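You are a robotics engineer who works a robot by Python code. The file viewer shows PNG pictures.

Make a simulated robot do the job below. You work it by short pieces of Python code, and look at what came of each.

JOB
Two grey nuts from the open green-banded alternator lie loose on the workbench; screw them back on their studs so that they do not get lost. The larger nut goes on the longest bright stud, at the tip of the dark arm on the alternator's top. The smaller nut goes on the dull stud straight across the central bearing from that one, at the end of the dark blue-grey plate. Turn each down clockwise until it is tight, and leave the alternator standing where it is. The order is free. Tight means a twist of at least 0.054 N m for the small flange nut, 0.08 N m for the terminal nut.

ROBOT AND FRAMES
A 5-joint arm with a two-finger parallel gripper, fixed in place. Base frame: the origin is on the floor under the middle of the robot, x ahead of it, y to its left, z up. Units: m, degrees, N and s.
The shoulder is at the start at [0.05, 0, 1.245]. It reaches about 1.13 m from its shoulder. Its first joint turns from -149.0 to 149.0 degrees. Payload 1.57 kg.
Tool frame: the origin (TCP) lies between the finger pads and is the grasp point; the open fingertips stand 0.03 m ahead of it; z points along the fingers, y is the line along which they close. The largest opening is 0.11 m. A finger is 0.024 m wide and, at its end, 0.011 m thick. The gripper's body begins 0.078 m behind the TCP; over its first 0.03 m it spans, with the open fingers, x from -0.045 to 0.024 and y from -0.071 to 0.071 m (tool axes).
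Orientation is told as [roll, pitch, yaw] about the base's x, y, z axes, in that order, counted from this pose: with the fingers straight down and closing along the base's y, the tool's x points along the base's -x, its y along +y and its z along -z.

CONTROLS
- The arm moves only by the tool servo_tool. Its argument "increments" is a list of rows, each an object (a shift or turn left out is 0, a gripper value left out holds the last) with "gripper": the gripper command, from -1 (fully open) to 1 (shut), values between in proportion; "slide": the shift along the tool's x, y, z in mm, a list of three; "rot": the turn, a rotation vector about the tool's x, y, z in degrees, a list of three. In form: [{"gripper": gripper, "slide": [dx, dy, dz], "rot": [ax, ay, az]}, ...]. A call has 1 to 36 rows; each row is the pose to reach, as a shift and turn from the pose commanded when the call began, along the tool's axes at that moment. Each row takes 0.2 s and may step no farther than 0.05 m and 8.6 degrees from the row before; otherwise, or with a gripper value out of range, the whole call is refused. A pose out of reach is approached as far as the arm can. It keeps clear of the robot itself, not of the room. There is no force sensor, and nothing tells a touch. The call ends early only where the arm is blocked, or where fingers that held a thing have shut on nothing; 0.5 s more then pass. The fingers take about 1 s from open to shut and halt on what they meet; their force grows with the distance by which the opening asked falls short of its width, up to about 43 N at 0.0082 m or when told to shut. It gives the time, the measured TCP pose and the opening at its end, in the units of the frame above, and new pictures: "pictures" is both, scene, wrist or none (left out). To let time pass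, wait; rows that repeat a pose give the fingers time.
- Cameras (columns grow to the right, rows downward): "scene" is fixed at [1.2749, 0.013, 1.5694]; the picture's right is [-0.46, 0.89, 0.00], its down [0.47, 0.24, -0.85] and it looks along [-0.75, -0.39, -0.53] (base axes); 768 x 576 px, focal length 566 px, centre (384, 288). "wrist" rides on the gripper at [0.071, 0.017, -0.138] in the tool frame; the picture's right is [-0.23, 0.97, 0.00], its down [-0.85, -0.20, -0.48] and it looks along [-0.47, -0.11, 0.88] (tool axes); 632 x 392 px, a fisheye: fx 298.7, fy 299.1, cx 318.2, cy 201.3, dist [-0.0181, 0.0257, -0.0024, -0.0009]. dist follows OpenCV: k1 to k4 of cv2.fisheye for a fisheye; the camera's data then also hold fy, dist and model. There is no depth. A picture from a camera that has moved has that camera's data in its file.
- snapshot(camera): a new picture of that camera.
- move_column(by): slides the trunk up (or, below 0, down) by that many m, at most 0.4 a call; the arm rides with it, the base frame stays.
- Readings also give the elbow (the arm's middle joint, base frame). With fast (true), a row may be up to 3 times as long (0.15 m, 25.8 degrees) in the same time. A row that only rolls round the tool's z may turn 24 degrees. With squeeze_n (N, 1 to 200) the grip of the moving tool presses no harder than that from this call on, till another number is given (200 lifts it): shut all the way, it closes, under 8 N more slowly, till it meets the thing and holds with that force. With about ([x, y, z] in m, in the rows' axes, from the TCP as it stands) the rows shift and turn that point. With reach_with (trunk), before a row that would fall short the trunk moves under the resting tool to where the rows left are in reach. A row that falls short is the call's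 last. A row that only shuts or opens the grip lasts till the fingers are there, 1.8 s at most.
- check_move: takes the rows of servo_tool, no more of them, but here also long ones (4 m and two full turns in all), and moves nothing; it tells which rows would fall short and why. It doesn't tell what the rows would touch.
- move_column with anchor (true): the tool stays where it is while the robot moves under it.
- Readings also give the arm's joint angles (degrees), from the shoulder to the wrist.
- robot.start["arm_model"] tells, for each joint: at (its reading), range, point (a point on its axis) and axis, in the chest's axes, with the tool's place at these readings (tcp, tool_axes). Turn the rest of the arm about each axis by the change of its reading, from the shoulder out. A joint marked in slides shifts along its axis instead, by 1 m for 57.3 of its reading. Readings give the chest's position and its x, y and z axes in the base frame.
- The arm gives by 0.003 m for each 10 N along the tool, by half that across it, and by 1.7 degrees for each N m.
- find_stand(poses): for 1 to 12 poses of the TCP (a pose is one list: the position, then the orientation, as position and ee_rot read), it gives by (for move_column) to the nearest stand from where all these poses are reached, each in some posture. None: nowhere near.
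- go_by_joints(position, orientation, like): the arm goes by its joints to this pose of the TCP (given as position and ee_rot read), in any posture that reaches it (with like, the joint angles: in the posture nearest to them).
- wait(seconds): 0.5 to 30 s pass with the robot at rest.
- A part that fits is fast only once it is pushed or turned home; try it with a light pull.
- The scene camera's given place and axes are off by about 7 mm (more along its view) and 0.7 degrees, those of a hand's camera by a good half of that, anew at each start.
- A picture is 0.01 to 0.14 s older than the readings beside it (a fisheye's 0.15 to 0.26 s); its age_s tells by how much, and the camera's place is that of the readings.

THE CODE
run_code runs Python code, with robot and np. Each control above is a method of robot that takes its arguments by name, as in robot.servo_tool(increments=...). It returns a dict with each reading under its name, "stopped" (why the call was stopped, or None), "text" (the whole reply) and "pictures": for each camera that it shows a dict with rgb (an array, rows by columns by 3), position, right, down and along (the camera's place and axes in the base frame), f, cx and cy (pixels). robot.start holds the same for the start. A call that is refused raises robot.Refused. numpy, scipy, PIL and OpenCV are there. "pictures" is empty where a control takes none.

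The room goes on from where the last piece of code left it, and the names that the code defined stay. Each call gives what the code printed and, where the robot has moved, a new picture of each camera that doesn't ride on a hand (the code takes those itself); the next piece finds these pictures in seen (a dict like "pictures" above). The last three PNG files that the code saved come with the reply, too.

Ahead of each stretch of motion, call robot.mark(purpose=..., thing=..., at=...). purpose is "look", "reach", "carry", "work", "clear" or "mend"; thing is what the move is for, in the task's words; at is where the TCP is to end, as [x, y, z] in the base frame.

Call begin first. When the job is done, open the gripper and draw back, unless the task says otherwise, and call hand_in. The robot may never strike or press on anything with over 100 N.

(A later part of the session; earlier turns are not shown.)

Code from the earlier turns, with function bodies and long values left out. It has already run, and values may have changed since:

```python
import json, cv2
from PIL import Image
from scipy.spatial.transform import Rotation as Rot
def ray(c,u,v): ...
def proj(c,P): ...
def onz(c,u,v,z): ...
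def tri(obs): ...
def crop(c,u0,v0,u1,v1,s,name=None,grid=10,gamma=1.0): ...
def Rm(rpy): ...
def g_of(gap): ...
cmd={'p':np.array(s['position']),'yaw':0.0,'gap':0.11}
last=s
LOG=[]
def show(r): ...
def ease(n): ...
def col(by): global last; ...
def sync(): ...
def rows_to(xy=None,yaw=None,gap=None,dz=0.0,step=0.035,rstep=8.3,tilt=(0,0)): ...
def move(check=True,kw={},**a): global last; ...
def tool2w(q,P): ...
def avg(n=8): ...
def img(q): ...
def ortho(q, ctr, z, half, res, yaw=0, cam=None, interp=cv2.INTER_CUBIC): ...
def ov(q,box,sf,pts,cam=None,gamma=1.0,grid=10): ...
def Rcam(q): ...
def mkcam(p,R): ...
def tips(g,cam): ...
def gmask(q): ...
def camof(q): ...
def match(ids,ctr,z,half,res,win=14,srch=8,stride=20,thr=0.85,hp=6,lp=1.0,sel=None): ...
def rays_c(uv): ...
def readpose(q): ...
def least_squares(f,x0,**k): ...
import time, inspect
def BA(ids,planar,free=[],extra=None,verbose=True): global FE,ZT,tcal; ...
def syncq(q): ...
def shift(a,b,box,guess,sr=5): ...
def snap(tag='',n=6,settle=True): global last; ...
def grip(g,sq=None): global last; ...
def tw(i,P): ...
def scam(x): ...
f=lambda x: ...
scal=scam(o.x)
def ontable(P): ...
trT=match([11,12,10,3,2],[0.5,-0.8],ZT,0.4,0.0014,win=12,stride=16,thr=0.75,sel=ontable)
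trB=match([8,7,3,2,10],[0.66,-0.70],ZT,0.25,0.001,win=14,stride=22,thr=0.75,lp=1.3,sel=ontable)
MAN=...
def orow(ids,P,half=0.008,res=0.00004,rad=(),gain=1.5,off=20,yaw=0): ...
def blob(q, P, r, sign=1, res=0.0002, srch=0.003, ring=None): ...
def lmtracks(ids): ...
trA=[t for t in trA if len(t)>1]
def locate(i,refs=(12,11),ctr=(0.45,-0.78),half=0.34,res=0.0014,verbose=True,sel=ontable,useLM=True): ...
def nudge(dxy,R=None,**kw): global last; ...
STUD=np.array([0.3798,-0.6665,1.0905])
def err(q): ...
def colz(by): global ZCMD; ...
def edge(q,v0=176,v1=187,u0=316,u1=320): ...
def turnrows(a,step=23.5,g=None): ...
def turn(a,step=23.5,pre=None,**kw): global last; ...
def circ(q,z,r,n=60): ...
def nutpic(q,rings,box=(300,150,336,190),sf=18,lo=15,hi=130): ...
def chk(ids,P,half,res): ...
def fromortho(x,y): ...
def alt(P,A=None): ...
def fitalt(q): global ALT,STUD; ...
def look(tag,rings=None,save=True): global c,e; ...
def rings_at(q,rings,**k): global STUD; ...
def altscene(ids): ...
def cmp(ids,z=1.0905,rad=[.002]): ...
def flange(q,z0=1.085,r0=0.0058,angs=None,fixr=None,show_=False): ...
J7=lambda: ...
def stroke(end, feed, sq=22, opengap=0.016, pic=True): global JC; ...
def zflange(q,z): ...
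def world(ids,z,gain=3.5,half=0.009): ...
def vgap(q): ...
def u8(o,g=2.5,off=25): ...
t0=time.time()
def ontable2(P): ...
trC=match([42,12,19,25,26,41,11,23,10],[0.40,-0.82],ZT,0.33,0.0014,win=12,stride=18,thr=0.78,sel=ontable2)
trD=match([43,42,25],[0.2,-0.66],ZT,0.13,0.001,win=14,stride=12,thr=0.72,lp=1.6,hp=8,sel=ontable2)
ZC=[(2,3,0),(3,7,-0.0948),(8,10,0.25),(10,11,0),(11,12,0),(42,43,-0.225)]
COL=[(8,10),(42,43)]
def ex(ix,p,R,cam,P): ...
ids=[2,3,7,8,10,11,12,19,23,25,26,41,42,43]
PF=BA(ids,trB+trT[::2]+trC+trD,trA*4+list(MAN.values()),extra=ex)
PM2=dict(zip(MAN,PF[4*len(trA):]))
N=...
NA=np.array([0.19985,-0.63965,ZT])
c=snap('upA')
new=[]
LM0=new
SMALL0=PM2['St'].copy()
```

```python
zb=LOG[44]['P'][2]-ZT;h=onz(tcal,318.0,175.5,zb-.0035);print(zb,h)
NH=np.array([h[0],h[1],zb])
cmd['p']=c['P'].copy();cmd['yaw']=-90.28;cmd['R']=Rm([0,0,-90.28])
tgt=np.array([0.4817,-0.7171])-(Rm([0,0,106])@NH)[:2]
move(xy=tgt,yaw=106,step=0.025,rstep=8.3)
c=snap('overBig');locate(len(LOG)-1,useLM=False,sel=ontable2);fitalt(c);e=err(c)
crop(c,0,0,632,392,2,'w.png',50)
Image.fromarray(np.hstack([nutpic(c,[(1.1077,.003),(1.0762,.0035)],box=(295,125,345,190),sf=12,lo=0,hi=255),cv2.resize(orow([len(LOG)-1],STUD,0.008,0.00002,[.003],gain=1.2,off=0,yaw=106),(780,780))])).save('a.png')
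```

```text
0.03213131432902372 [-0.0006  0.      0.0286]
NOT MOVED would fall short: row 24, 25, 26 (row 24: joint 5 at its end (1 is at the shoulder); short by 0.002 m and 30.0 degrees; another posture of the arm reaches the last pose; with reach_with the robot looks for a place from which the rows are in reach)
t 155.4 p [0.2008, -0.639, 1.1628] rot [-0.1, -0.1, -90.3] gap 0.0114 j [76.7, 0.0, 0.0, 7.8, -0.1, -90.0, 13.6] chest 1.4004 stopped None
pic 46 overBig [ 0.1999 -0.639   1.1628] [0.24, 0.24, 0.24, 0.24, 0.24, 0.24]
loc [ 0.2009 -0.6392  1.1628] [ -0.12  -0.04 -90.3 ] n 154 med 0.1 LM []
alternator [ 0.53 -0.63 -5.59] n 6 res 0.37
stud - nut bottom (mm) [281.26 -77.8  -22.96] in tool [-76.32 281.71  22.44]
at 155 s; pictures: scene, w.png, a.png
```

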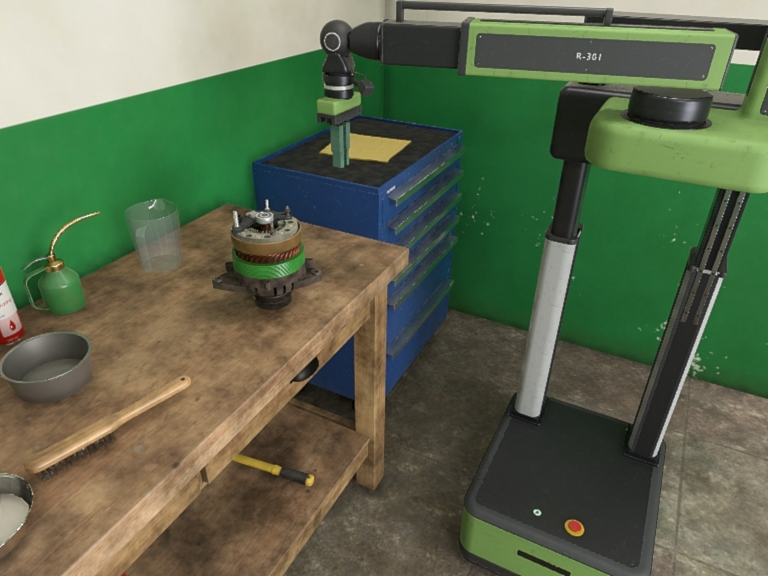

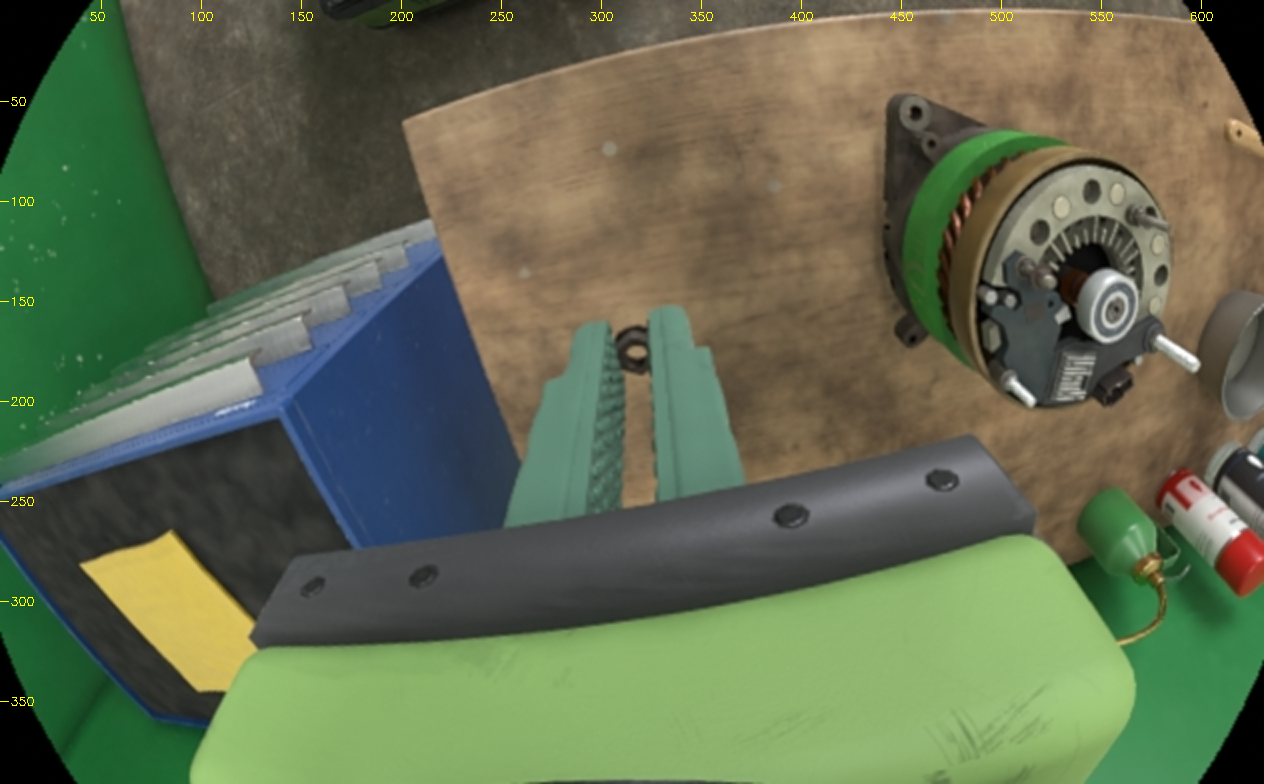

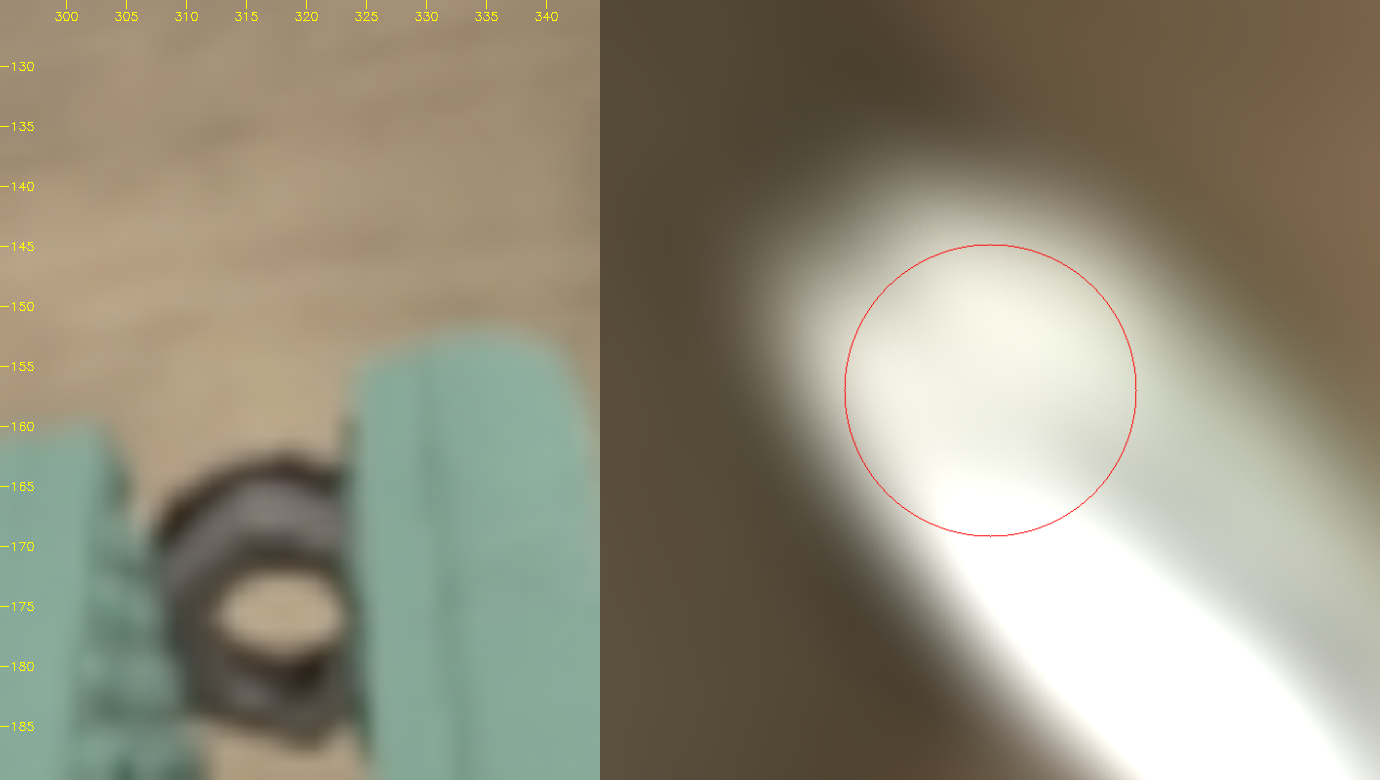

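```python
rows,p_,Rt_,_=rows_to(xy=tgt,yaw=106,step=0.025,rstep=8.3)
for r,t in zip(rows,ease(len(rows))): r['rot']=[0,0,float(-(106+90.28)*t)]
t=robot.check_move(increments=rows)['text'];print(t);assert 'every row' in t
last=robot.servo_tool(increments=rows);show(last);assert 'out of reach' not in last['text']
cmd.update(p=p_,R=Rt_,yaw=106)
c=snap('overBig');locate(len(LOG)-1,useLM=False,sel=ontable2);fitalt(c);e=err(c)
crop(c,0,0,632,392,2,'w.png',50)
Image.fromarray(np.hstack([nutpic(c,[(1.1077,.003),(1.0762,.0035)],box=(295,125,345,190),sf=12,lo=0,hi=255),cv2.resize(orow([len(LOG)-1],STUD,0.008,0.00002,[.003],gain=1.2,off=0,yaw=106),(780,780))])).save('a.png')
```

```text
every row is in reach
t 161.2 p [0.4826, -0.7176, 1.1634] rot [0.1, 0.0, 105.9] gap 0.0114 j [58.9, 0.0, 0.0, 18.3, -0.1, -90.1, -164.8] chest 1.4004 stopped None
t 161.7 p [0.4826, -0.7178, 1.1634] rot [0.0, -0.1, 105.8] gap 0.0114 j [58.9, 0.0, 0.0, 18.3, -0.1, -90.1, -164.7] chest 1.4004 stopped None
pic 47 overBig [ 0.4831 -0.7169  1.1637] [0.224, 0.224, 0.224, 0.224, 0.224, 0.224]
loc [ 0.4821 -0.7173  1.163 ] [  0.08  -0.07 105.84] n 226 med 0.06 LM []
alternator [-0.28  0.23 -5.82] n 2 res 0.25
stud - nut bottom (mm) [ -0.73  -0.32 -23.21] in tool [ 0.13  0.76 23.21]
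at 162 s; pictures: scene, w.png, a.png
```

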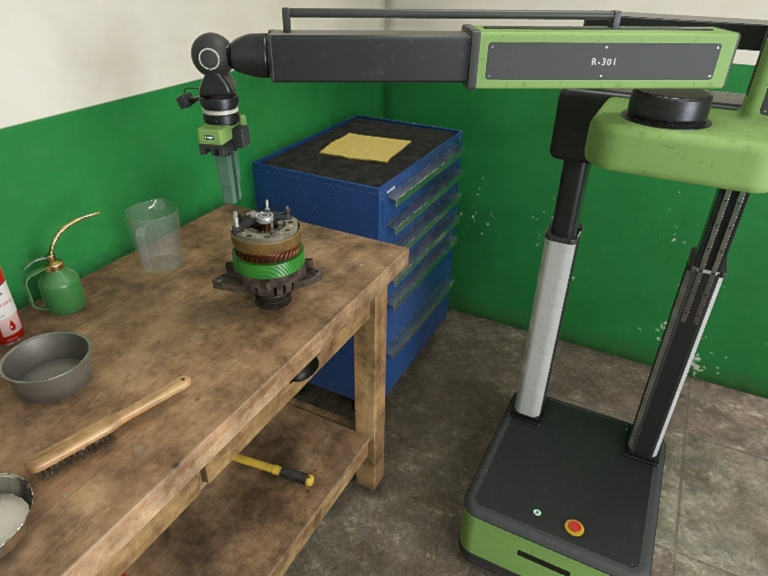

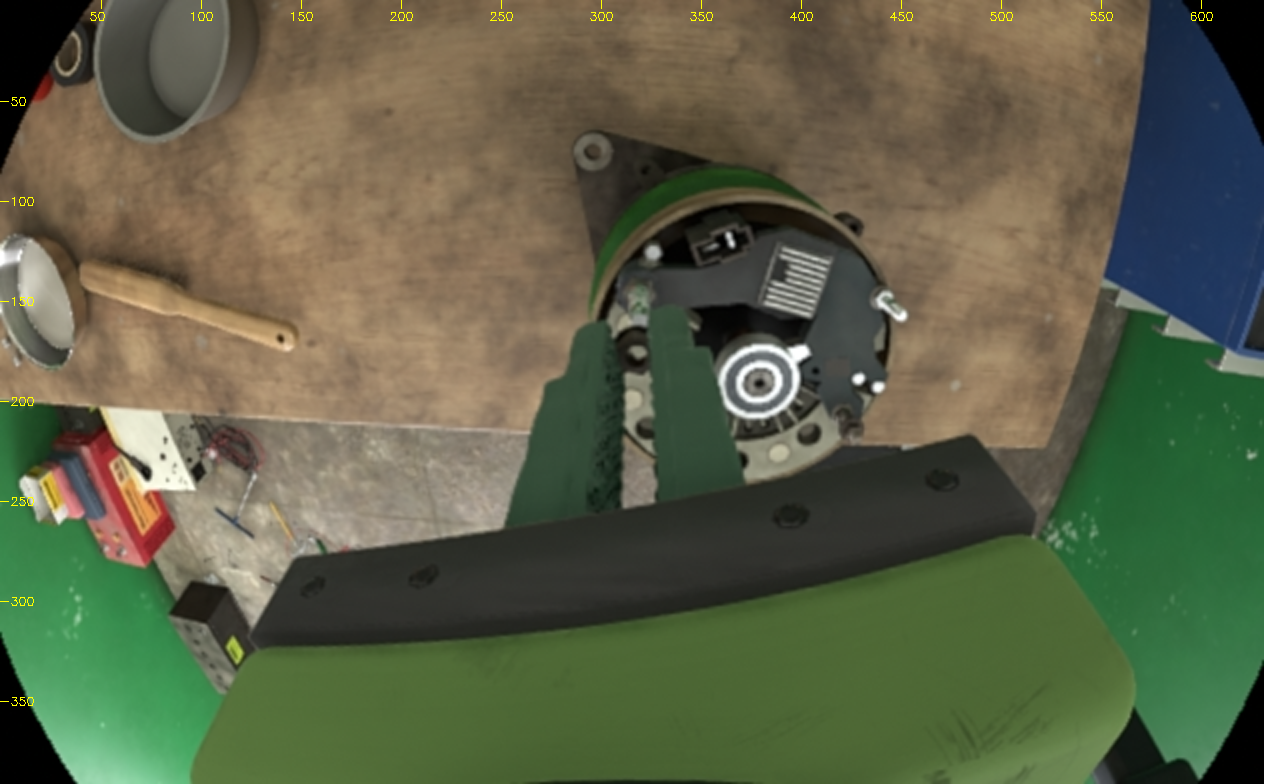

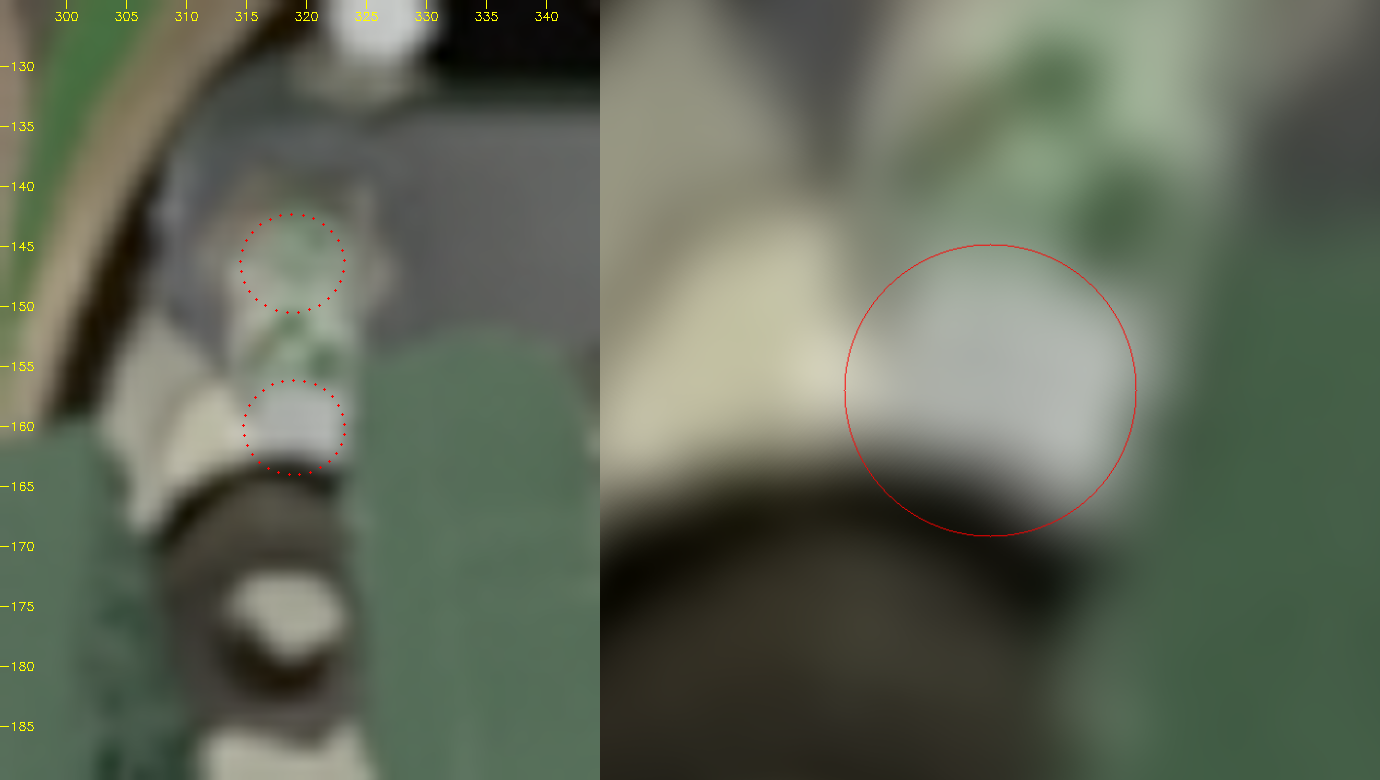

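```python
def gmask(q):
    m=np.ones((392,632),np.uint8)
    cv2.fillPoly(m,[np.array([(85,392),(120,310),(143,273),(490,210),(525,255),(575,330),(570,392)])],0)
    g=q['gap']
    for sgn in (-1,1):
        P=[[x,sgn*(g/2+y),z] for x in (-.013,.013) for y,z in ((-.001,.031),(.012,.031),(.018,.0),(.02,-.08),(-.001,-.08))]
        cv2.fillConvexPoly(m,cv2.convexHull(proj(tcal,np.array(P)).round().astype(np.int32)),0)
    yy,xx=np.mgrid[:392,:632];m[np.hypot(xx-318,yy-201)>325]=0
    m[:2]=0;m[:,:2]=0;m[:,-2:]=0
    return m
fitalt(LOG[41]);print(STUD)
fitalt(c);print(STUD);e=err(c)
ZCMD=c['P'][2]
nudge(e[:2]+[-0.0001,0.0001])
colz(e[2]+0.003)
RS,RF,HI=.003,.0076,230
def look(tag,rings=None,save=True):
    global c,e
    c=snap(tag);locate(len(LOG)-1,refs=(47,11,10),useLM=False,sel=ontable2);fitalt(c);e=err(c);print('z meas - z cmd (mm)',round((c['P'][2]-ZCMD)*1000,2),'chest tilt',last['chest axes'][2])
    zf=c['P'][2]-NH[2]+0.0005
    a=nutpic(c,rings or [(STUD[2],RS),(zf,RF)],box=(299,150,337,200),sf=12,lo=10,hi=HI)
    u,v=proj(scal,STUD).astype(int);b=crop(c['scene'],u-15,v-15,u+20,v+35,12,None,5,0.7)
    c['view']=np.hstack([a,b])
    if save: Image.fromarray(c['view']).save(tag+'.png')
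look('aboveBig',[(1.1077,.003),(1.09,.004)])
```

```text
alternator [-0.54 -0.32 -5.72] n 4 res 0.18
[ 0.4809 -0.7174  1.1077]
alternator [-0.29  0.22 -5.81] n 2 res 0.25
[ 0.4812 -0.717   1.1077]
stud - nut bottom (mm) [ -0.74  -0.32 -23.21] in tool [ 0.13  0.76 23.21]
t 162.3 p [0.4823, -0.7189, 1.1625] rot [0.0, -0.1, 105.8] gap 0.0114 j [59.0, 0.0, 0.0, 18.3, -0.1, -90.1, -164.8] chest 1.4004 stopped None
t 163.2 p [0.482, -0.7182, 1.142] rot [0.0, -0.1, 105.8] gap 0.0114 j [59.0, 0.0, 0.0, 18.2, 0.0, -90.1, -164.8] chest 1.3805 stopped None
t 163.7 p [0.4816, -0.7185, 1.142] rot [0.0, -0.1, 105.8] gap 0.0114 j [59.0, 0.0, 0.0, 18.3, -0.1, -90.1, -164.8] chest 1.3806 stopped None
pic 48 aboveBig [ 0.4809 -0.7174  1.142 ] [0.235, 0.235, 0.235, 0.235, 0.235, 0.235]
loc [ 0.4811 -0.7177  1.1424] [  0.06  -0.07 105.8 ] n 445 med 0.07 LM []
alternator [-0.43  0.37 -5.84] n 2 res 0.11
stud - nut bottom (mm) [ 0.17  0.21 -2.61] in tool [-0.15 -0.22  2.61]
z meas - z cmd (mm) -0.39 chest tilt [-0.0001, 0.0, 1.0]
at 164 s; pictures: scene, aboveBig.png
```

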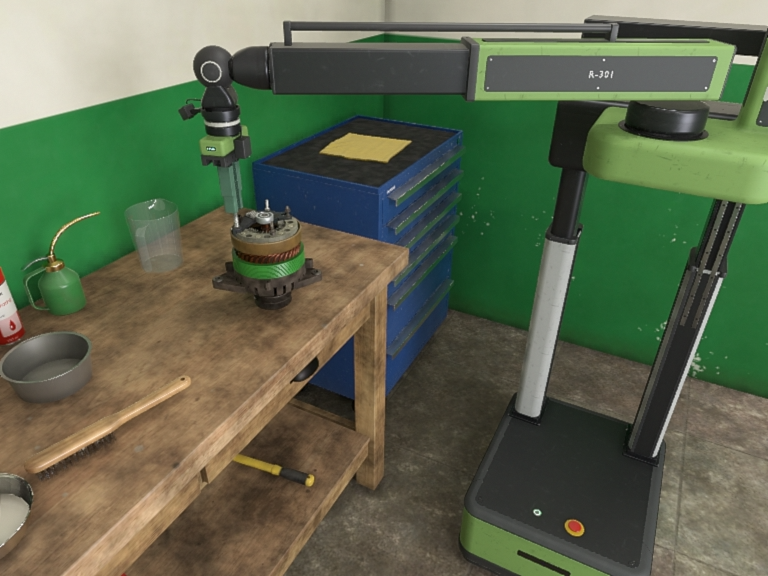

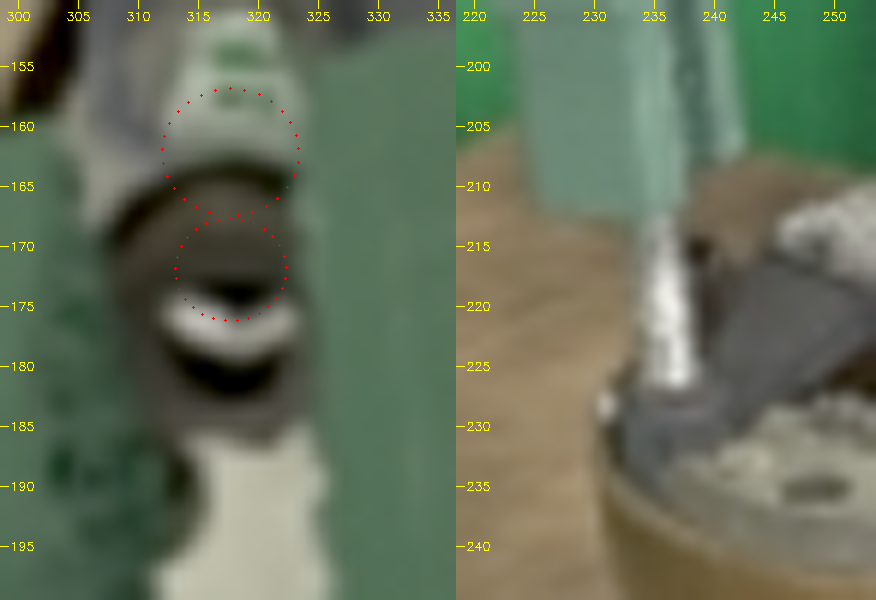

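```python
ZCMD=c['P'][2]
colz(-0.0055)
look('onBig')
print([edge(LOG[i],181,192,318,321) for i in (47,48,49)])
```

```text
t 164.5 p [0.4802, -0.7191, 1.1364] rot [0.0, -0.1, 105.8] gap 0.0114 j [59.0, 0.0, 0.0, 18.2, -0.1, -90.1, -164.8] chest 1.3762 stopped None
t 165.0 p [0.4802, -0.719, 1.1365] rot [0.0, -0.1, 105.8] gap 0.0114 j [59.0, 0.0, 0.0, 18.2, -0.1, -90.1, -164.8] chest 1.3762 stopped None
pic 49 onBig [ 0.4809 -0.7183  1.1372] [0.223, 0.223, 0.223, 0.223, 0.223, 0.223]
loc [ 0.4808 -0.7178  1.1371] [  0.06  -0.08 105.8 ] n 429 med 0.06 LM []
alternator [-0.49  0.28 -5.82] n 2 res 0.2
stud - nut bottom (mm) [0.42 0.23 2.78] in tool [-0.11 -0.46 -2.78]
z meas - z cmd (mm) 0.11 chest tilt [-0.0001, 0.0, 1.0]
[186.86, 186.91, 186.97]
at 165 s; pictures: scene, onBig.png
```

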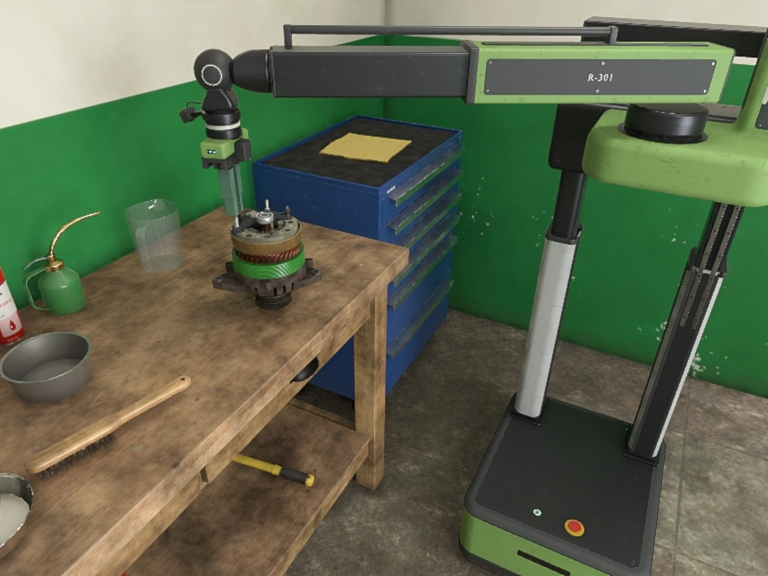

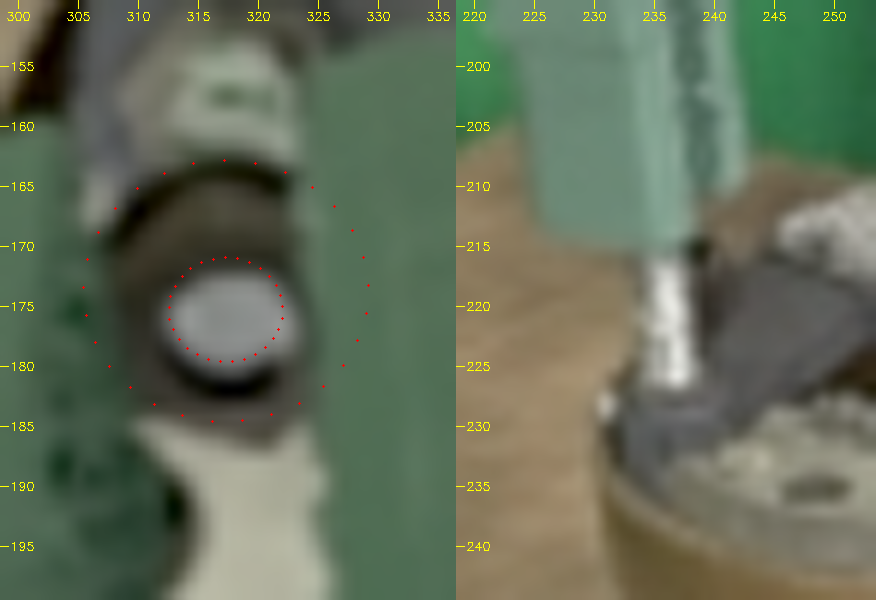

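```python
robot.mark(purpose='work',thing='larger terminal nut: screw it down the longest bright stud',at=[0.481,-0.7177,1.125])
e0=edge(c,181,192,318,321)
for k in range(3):
    colz(-0.002)
    look('downBig')
    ed=edge(c,181,192,318,321);print('edge',ed)
    if c['P'][2]-ZCMD>0.0007 or abs(ed-e0)>0.3 or abs(last['chest axes'][2][1])>0.0002: break
```

```text
t 165.7 p [0.482, -0.7182, 1.1359] rot [0.0, -0.1, 105.8] gap 0.0114 j [59.0, 0.0, 0.0, 18.2, -0.1, -90.1, -164.8] chest 1.3727 stopped None
t 166.2 p [0.4819, -0.7182, 1.1359] rot [0.0, -0.1, 105.8] gap 0.0114 j [59.0, 0.0, 0.0, 18.2, -0.1, -90.1, -164.8] chest 1.3727 stopped None
pic 50 downBig [ 0.4819 -0.7175  1.1355] [0.248, 0.248, 0.248, 0.248, 0.248, 0.248]
loc [ 0.4807 -0.7178  1.1349] [  0.06  -0.08 105.8 ] n 422 med 0.07 LM []
alternator [-0.49  0.14 -5.96] n 2 res 0.2
stud - nut bottom (mm) [ 0.42 -0.01  4.92] in tool [ 0.11 -0.4  -4.92]
z meas - z cmd (mm) -0.03 chest tilt [-0.0001, 0.0, 1.0]
edge 186.93
t 167.1 p [0.4831, -0.719, 1.1328] rot [0.0, 0.0, 105.8] gap 0.0114 j [59.0, 0.0, 0.0, 18.2, -0.1, -90.1, -164.8] chest 1.3699 stopped None
t 167.6 p [0.483, -0.719, 1.1327] rot [0.0, -0.1, 105.8] gap 0.0114 j [59.0, 0.0, 0.0, 18.2, -0.1, -90.1, -164.8] chest 1.3698 stopped None
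pic 51 downBig [ 0.4821 -0.7182  1.1328] [0.239, 0.239, 0.239, 0.239, 0.239, 0.239]
loc [ 0.4811 -0.7176  1.133 ] [  0.07  -0.08 105.8 ] n 421 med 0.07 LM []
alternator [-0.51  0.26 -5.91] n 2 res 0.17
stud - nut bottom (mm) [ 0.07 -0.1   6.87] in tool [ 0.1  -0.03 -6.87]
z meas - z cmd (mm) 0.02 chest tilt [-0.0001, 0.0, 1.0]
edge 186.9
t 168.3 p [0.4819, -0.7184, 1.1314] rot [0.0, 0.1, 105.7] gap 0.0115 j [59.0, 0.0, 0.0, 18.2, 0.0, -89.9, -164.8] chest 1.3692 stopped None
t 168.8 p [0.4819, -0.7183, 1.1313] rot [0.0, 0.1, 105.7] gap 0.0114 j [59.0, 0.0, 0.0, 18.2, 0.0, -89.9, -164.8] chest 1.3691 stopped None
pic 52 downBig [ 0.4816 -0.7176  1.1318] [0.231, 0.231, 0.231, 0.231, 0.231, 0.231]
loc [ 0.4811 -0.7176  1.1316] [ -0.03   0.1  105.83] n 419 med 0.07 LM []
alternator [-0.42  0.48 -5.64] n 2 res 0.32
stud - nut bottom (mm) [0.18 0.45 8.27] in tool [-0.36 -0.3  -8.27]
z meas - z cmd (mm) 0.62 chest tilt [-0.0005, 0.0005, 1.0]
edge 186.68
at 169 s; pictures: scene, downBig.png
```

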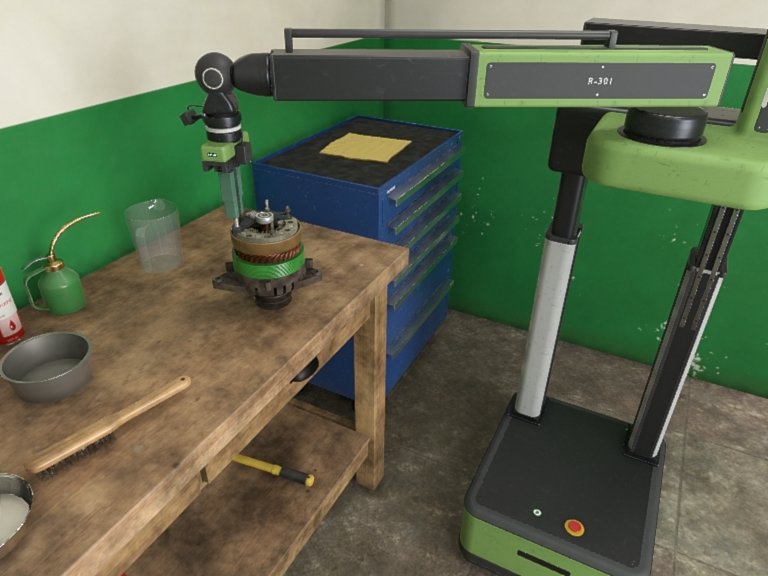

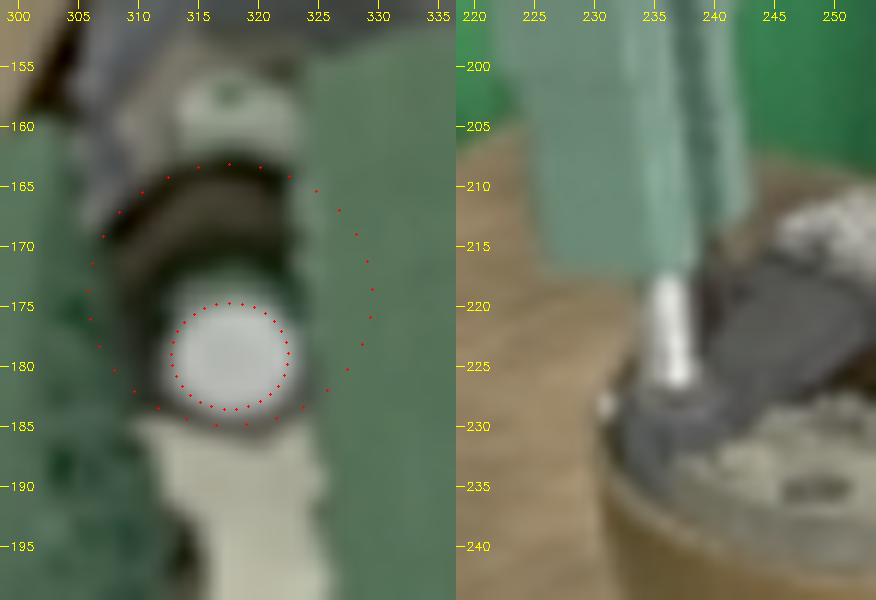

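```python
turn(330,18,about=[-0.0006,0,0.029],squeeze_n=22);JC=165
look('T1',None,False);v=[c['view'][:,:456]]
grip(g_of(0.021))
look('O1',None,False);v.append(c['view'])
Image.fromarray(np.hstack(v)).save('a.png')
crop(c,0,0,632,392,2,'w.png',50)
```

```text
t 173.3 p [0.4819, -0.7189, 1.1287] rot [0.2, -0.3, 136.1] gap 0.0121 j [58.9, 0.0, 0.0, 18.2, -0.3, -90.1, 165.0] chest 1.3695 stopped None
t 173.8 p [0.482, -0.7189, 1.1287] rot [0.2, -0.3, 136.0] gap 0.0121 j [58.9, 0.0, 0.0, 18.2, -0.3, -90.2, 165.1] chest 1.3696 stopped None
pic 53 T1 [ 0.4813 -0.718   1.1299] [0.24, 0.24, 0.24, 0.24, 0.24, 0.24]
loc [ 0.4814 -0.719   1.1309] [  0.17  -0.4  135.97] n 356 med 0.1 LM []
few marks 0
stud - nut bottom (mm) [0.4  1.96 8.97] in tool [-1.14 -1.66 -8.97]
z meas - z cmd (mm) -0.09 chest tilt [0.0002, -0.0009, 1.0]
t 174.5 p [0.4814, -0.7196, 1.13] rot [0.2, -0.2, 135.8] gap 0.0209 j [58.9, 0.0, 0.0, 18.3, -0.3, -90.2, 165.2] chest 1.3685 stopped None
t 175.0 p [0.4811, -0.7194, 1.1303] rot [0.2, -0.2, 135.9] gap 0.0209 j [58.9, 0.0, 0.0, 18.3, -0.3, -90.2, 165.1] chest 1.3684 stopped None
pic 54 O1 [ 0.4811 -0.7181  1.1304] [0.228, 0.228, 0.228, 0.228, 0.228, 0.228]
loc [ 0.4817 -0.7182  1.1308] [  0.15  -0.4  135.94] n 356 med 0.11 LM []
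few marks 0
stud - nut bottom (mm) [0.1  1.16 9.06] in tool [-0.8  -0.88 -9.06]
z meas - z cmd (mm) -0.18 chest tilt [-0.0001, 0.0, 1.0]
at 175 s; pictures: scene, a.png, w.png
```

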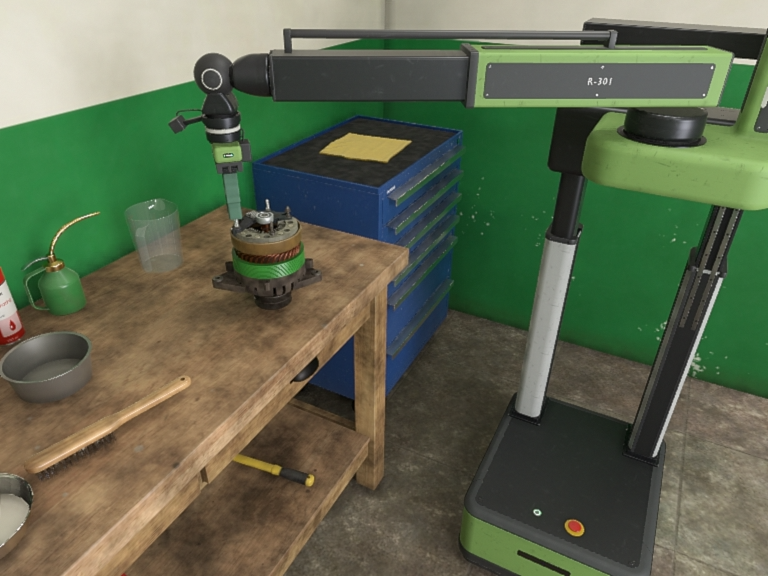

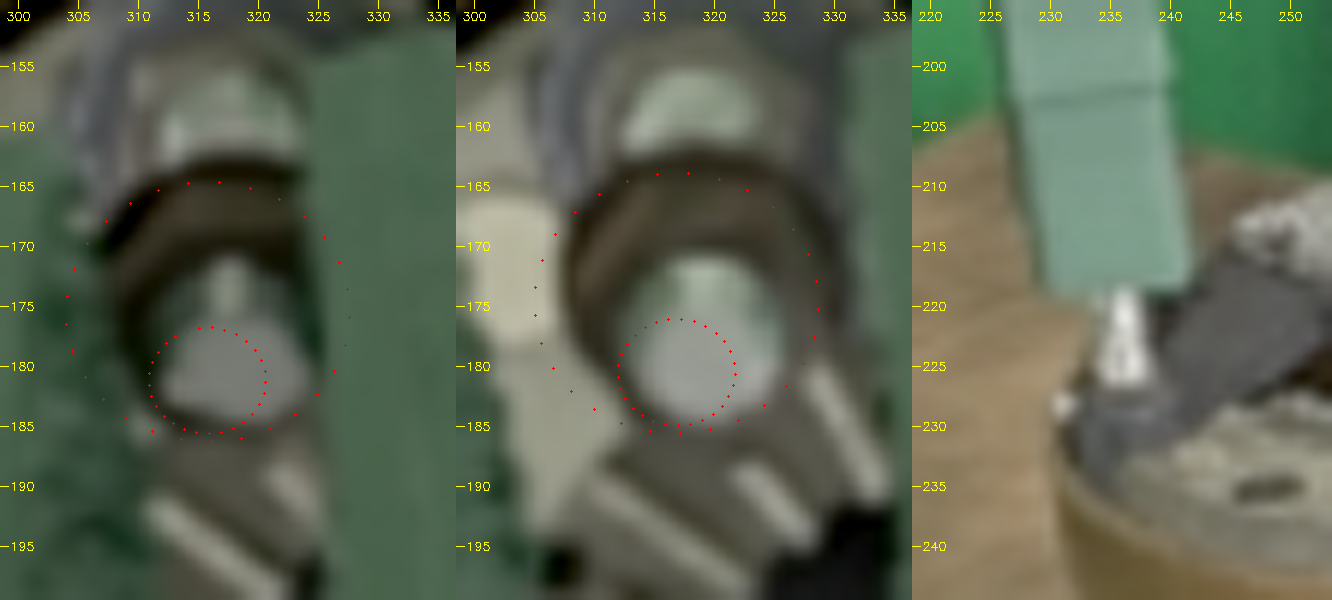

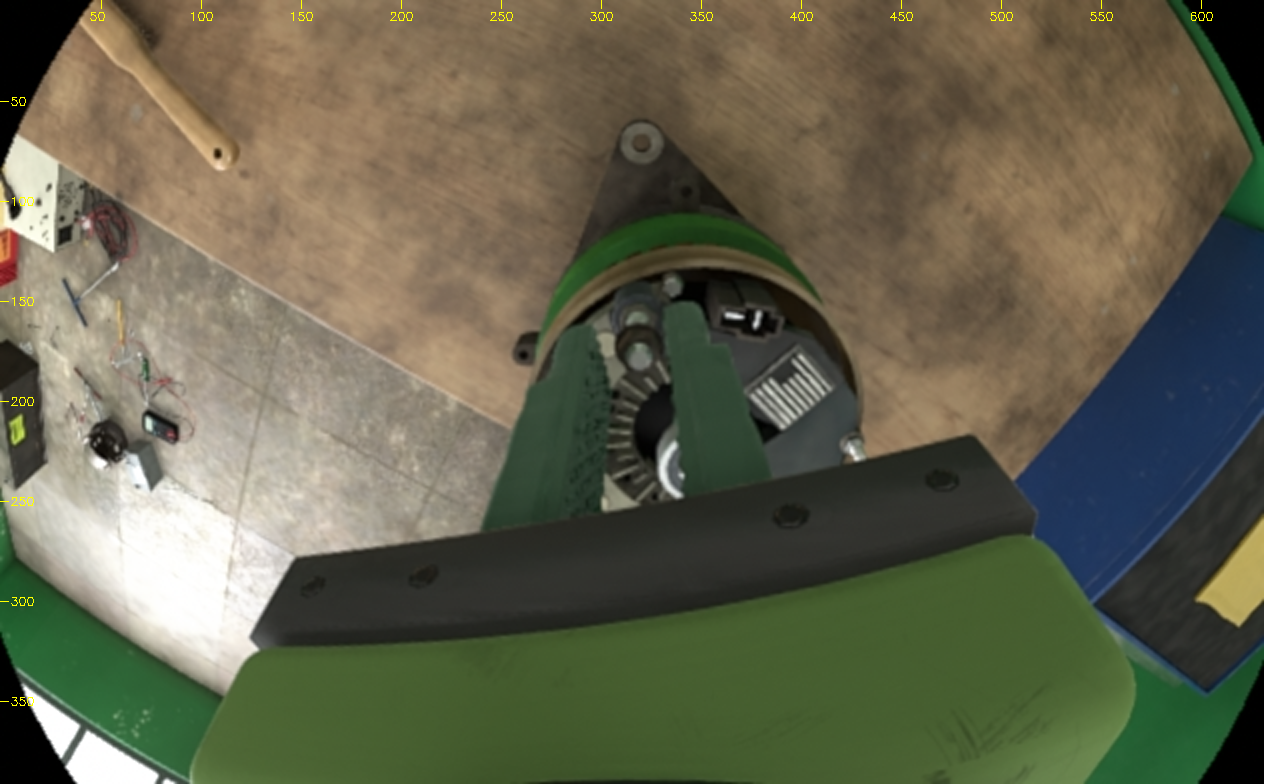

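```python
def fall(q,v0,v1,u0,u1):
    g=img(q)[v0:v1,u0:u1].mean((1,2));d=-np.diff(g);k=d.argmax();lo=max(k-2,0);w=d[lo:k+3].clip(0)
    return float(v0+.5+(w*np.arange(lo,lo+len(w))).sum()/w.sum())
def depth(q):
    g=img(q)[179:182,308:330].mean((0,2));w=(g-(g.max()+g.min())/2).clip(0)
    w[:4]=0;w[-3:]=0;u=308+(w*np.arange(22)).sum()/w.sum();k=int(round(u))
    vb=fall(q,180,192,k-1,k+2);vt=fall(q,157,168,k-2,k+2)
    A=onz(q['cam'],u,vb,1.1077);C=q['cam']['position'];d=(A-C)[:2];d/=np.linalg.norm(d)
    ctr=A[:2]-d*0.0036;r=ray(q['cam'],u-.4,vt);t=((ctr-C[:2])@d-0.0076)/(r[:2]@d)
    return 'depth %.1f'%((1.1077-(C[2]+t*r[2]))*1000),'stud-axis',((ctr-q['P'][:2])*1000).round(1),'hand depth %.1f'%((1.1077-q['P'][2]+NH[2])*1000)
print(depth(LOG[52]),depth(LOG[53]),depth(LOG[54]),sep='\n')
stroke(150,0.001,sq=25,opengap=0.021);print(depth(c))
Image.fromarray(np.hstack([nutpic(LOG[i],[],box=(299,150,337,195),sf=14,lo=10,hi=160) for i in (54,55)])).save('a.png')
altscene([47,54,55])
```

```text
('depth 9.2', 'stud-axis', array([-0.2,  0.4]), 'hand depth 8.3')
('depth 9.1', 'stud-axis', array([-0.8,  0.2]), 'hand depth 9.0')
('depth 10.8', 'stud-axis', array([-1.6, -0.1]), 'hand depth 9.1')
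gap 0.0118 -> 0.012 tilt [-0.0002, -0.0004] j [-0.3, -90.3, 149.7] pic 55 alt [-0.42  0.48 -5.64] err [0.68 1.03 9.59] dz 0.29
('depth 10.6', 'stud-axis', array([-0.6, -0.8]), 'hand depth 9.6')
earL [[-0.27, -2.29], [-0.33, -2.63], [-0.34, -2.76]]
earR [[-0.05, 1.74], [-0.03, 2.0], [-0.05, 2.08]]
foot [[0.06, 0.04], [0.06, 0.05], [0.05, 0.05]]
at 185 s; pictures: scene, a.png
```

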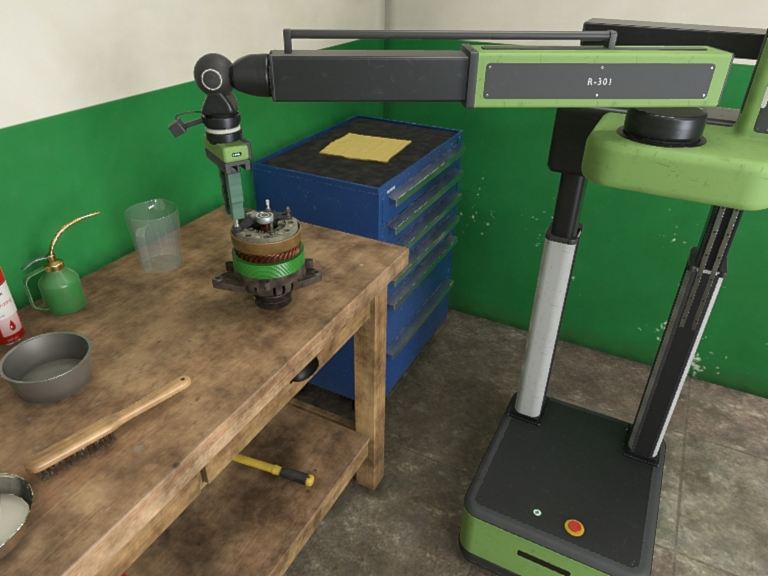

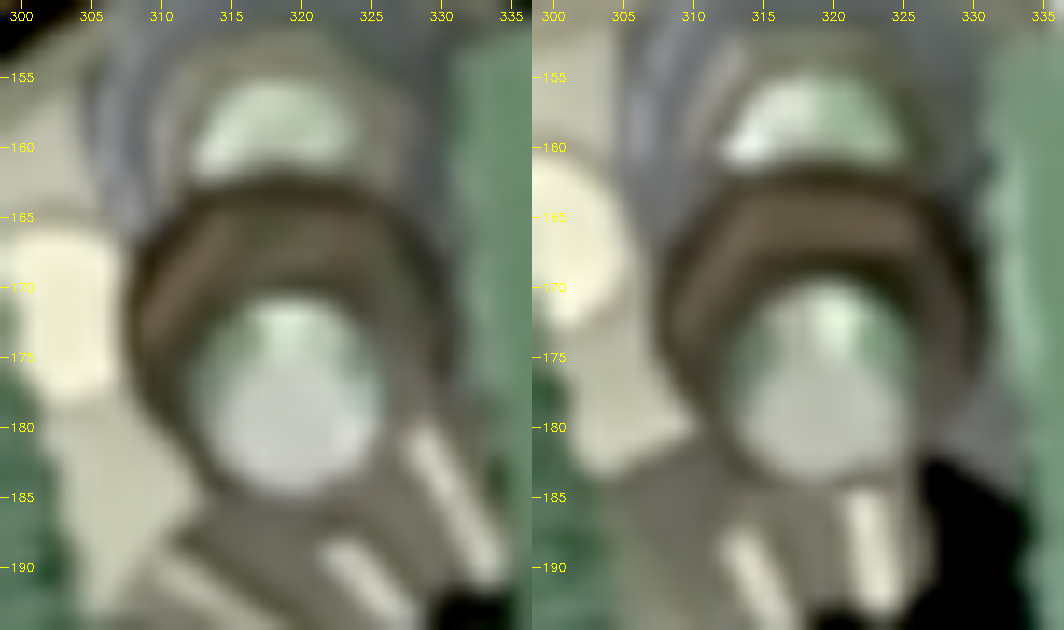

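```python
turn(-316);JC-=316
colz(-0.0006)
grip(1,32)
colz(-0.0007)
turn(331,21);JC+=331
print(last['chest axes'][2])
grip(g_of(0.021))
look('O3',None,False);print(depth(c))
Image.fromarray(np.hstack([nutpic(LOG[i],[],box=(299,150,337,195),sf=12,lo=10,hi=160) for i in (54,55,56)])).save('a.png')
altscene([47,55,56])
```

```text
t 188.1 p [0.4813, -0.7184, 1.129] rot [0.2, -0.1, 106.8] gap 0.0209 j [58.9, 0.0, 0.0, 18.2, -0.2, -90.1, -165.9] chest 1.3684 stopped None
t 188.6 p [0.4813, -0.7185, 1.129] rot [0.2, -0.1, 106.9] gap 0.0209 j [59.0, 0.0, 0.0, 18.2, -0.1, -90.1, -165.8] chest 1.3684 stopped None
t 189.5 p [0.4813, -0.7178, 1.1291] rot [0.1, -0.2, 107.1] gap 0.0113 j [59.0, 0.0, 0.0, 18.2, -0.1, -90.2, -166.0] chest 1.3684 stopped None
t 190.1 p [0.4818, -0.7172, 1.1302] rot [0.0, 0.1, 107.1] gap 0.0112 j [59.0, 0.0, 0.0, 18.2, 0.0, -90.0, -166.1] chest 1.367 stopped None
t 194.0 p [0.4813, -0.7191, 1.1285] rot [-0.1, -0.1, 136.2] gap 0.0112 j [59.1, 0.0, 0.0, 18.2, 0.0, -90.1, 164.7] chest 1.3655 stopped None
[-0.0002, -0.0003, 1.0]
t 194.7 p [0.4816, -0.7182, 1.1285] rot [-0.1, -0.1, 136.1] gap 0.0213 j [59.0, 0.0, 0.0, 18.3, 0.1, -90.1, 164.9] chest 1.3655 stopped None
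t 195.2 p [0.4814, -0.718, 1.1286] rot [-0.1, -0.1, 136.1] gap 0.0213 j [59.0, 0.0, 0.0, 18.2, 0.1, -90.1, 164.8] chest 1.3655 stopped None
pic 56 O3 [ 0.4813 -0.7174  1.1283] [0.233, 0.233, 0.233, 0.233, 0.233, 0.233]
loc [ 0.4813 -0.7182  1.1289] [ -0.13  -0.25 136.12] n 355 med 0.11 LM []
few marks 0
stud - nut bottom (mm) [ 0.34  1.1  10.97] in tool [ -0.57  -1.06 -10.97]
z meas - z cmd (mm) 0.22 chest tilt [-0.0001, 0.0, 1.0]
('depth 12.5', 'stud-axis', array([-0.7, -0.5]), 'hand depth 11.0')
earL [[-0.27, -2.29], [-0.34, -2.76], [-0.39, -2.79]]
earR [[-0.05, 1.74], [-0.05, 2.08], [-0.01, 2.15]]
foot [[0.06, 0.04], [0.05, 0.05], [0.08, 0.03]]
at 195 s; pictures: scene, a.png
```

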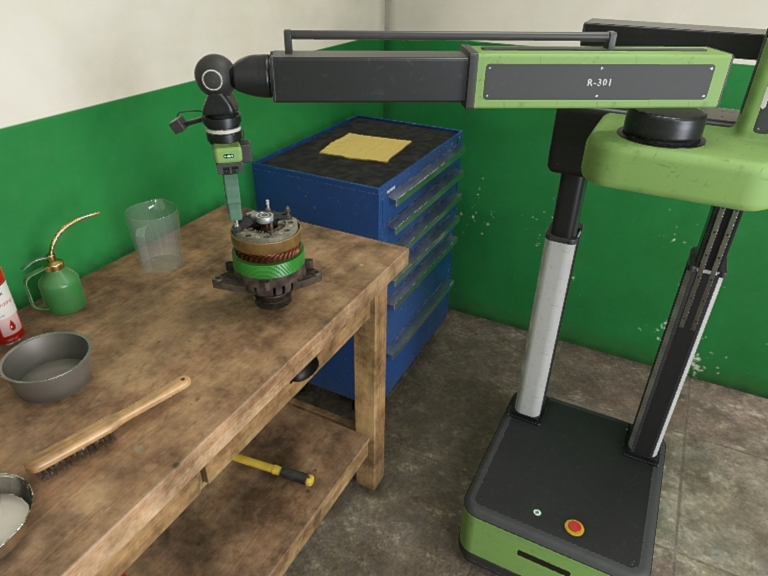

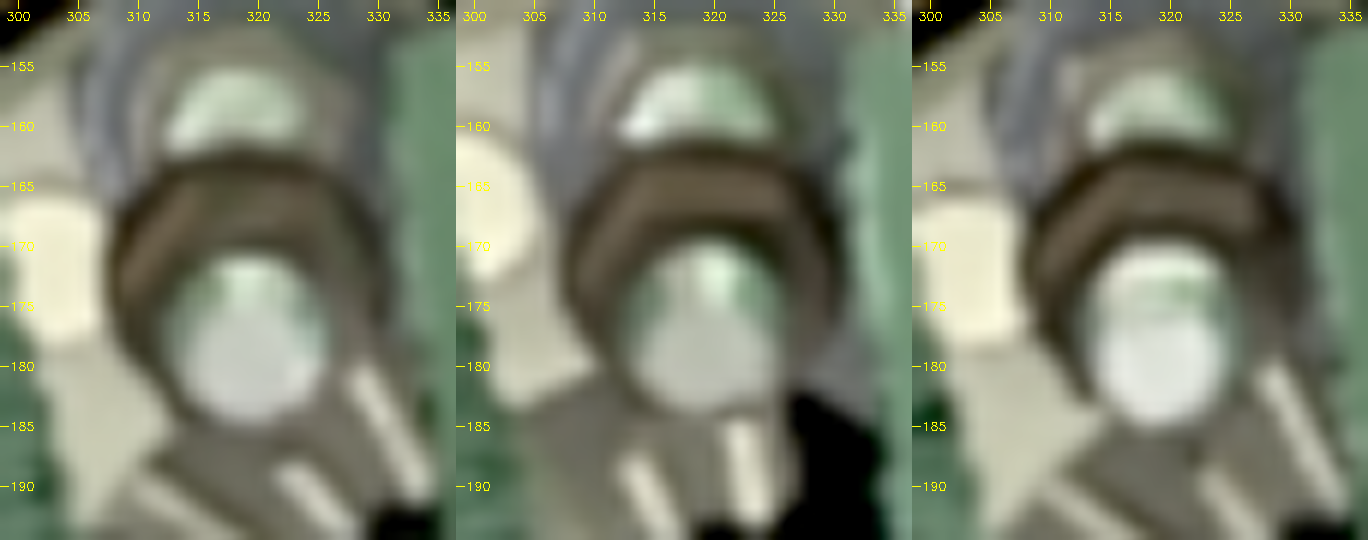

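```python
turn(-305);JC-=305
grip(1,32)
colz(-0.0007)
turn(160,18);JC+=160;print('lag',JC-J7())
look('T4',None,False);print(vgap(c),vgap(LOG[52]),vgap(LOG[53]))
Image.fromarray(c['view']).save('a.png')
altscene([47,56,57])
```

```text
t 198.5 p [0.4819, -0.7177, 1.1282] rot [0.4, -0.2, 81.0] gap 0.0213 j [58.9, 0.0, 0.0, 18.3, -0.2, -90.3, -139.9] chest 1.3655 stopped None
t 199.5 p [0.4813, -0.7181, 1.1294] rot [0.5, -0.3, 81.0] gap 0.0112 j [58.9, 0.0, 0.0, 18.3, -0.3, -90.5, -139.9] chest 1.3655 stopped None
t 200.0 p [0.4812, -0.7181, 1.1294] rot [0.5, -0.3, 80.9] gap 0.0112 j [58.9, 0.0, 0.0, 18.3, -0.3, -90.5, -139.8] chest 1.3655 stopped None
t 202.6 p [0.4808, -0.7202, 1.1278] rot [-0.2, -0.1, -78.1] gap 0.0113 j [58.9, 0.0, 0.0, 18.2, -0.3, -89.8, 19.3] chest 1.3652 stopped None
lag 0.6999999999999993
t 203.1 p [0.4808, -0.7202, 1.1278] rot [-0.2, -0.1, -78.2] gap 0.0113 j [58.9, 0.0, 0.0, 18.2, -0.3, -89.8, 19.4] chest 1.3653 stopped None
pic 57 T4 [ 0.4813 -0.7197  1.1281] [0.233, 0.233, 0.233, 0.233, 0.233, 0.233]
loc [ 0.482  -0.7194  1.1282] [ -0.24  -0.23 -78.33] n 352 med 0.07 LM []
alternator [ 0.37 -0.56 -5.8 ] n 5 res 0.42
stud - nut bottom (mm) [-0.18  2.45 11.66] in tool [  2.39   0.27 -11.67]
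z meas - z cmd (mm) 0.23 chest tilt [0.0, -0.0005, 1.0]
42.501351385818424 42.55605728220177 43.51854969857223
earL [[-0.27, -2.29], [-0.39, -2.79], [-0.3, -2.37]]
earR [[-0.05, 1.74], [-0.01, 2.15], [-0.1, 1.83]]
foot [[0.06, 0.04], [0.08, 0.03], [0.04, 0.04]]
at 203 s; pictures: scene, a.png
```

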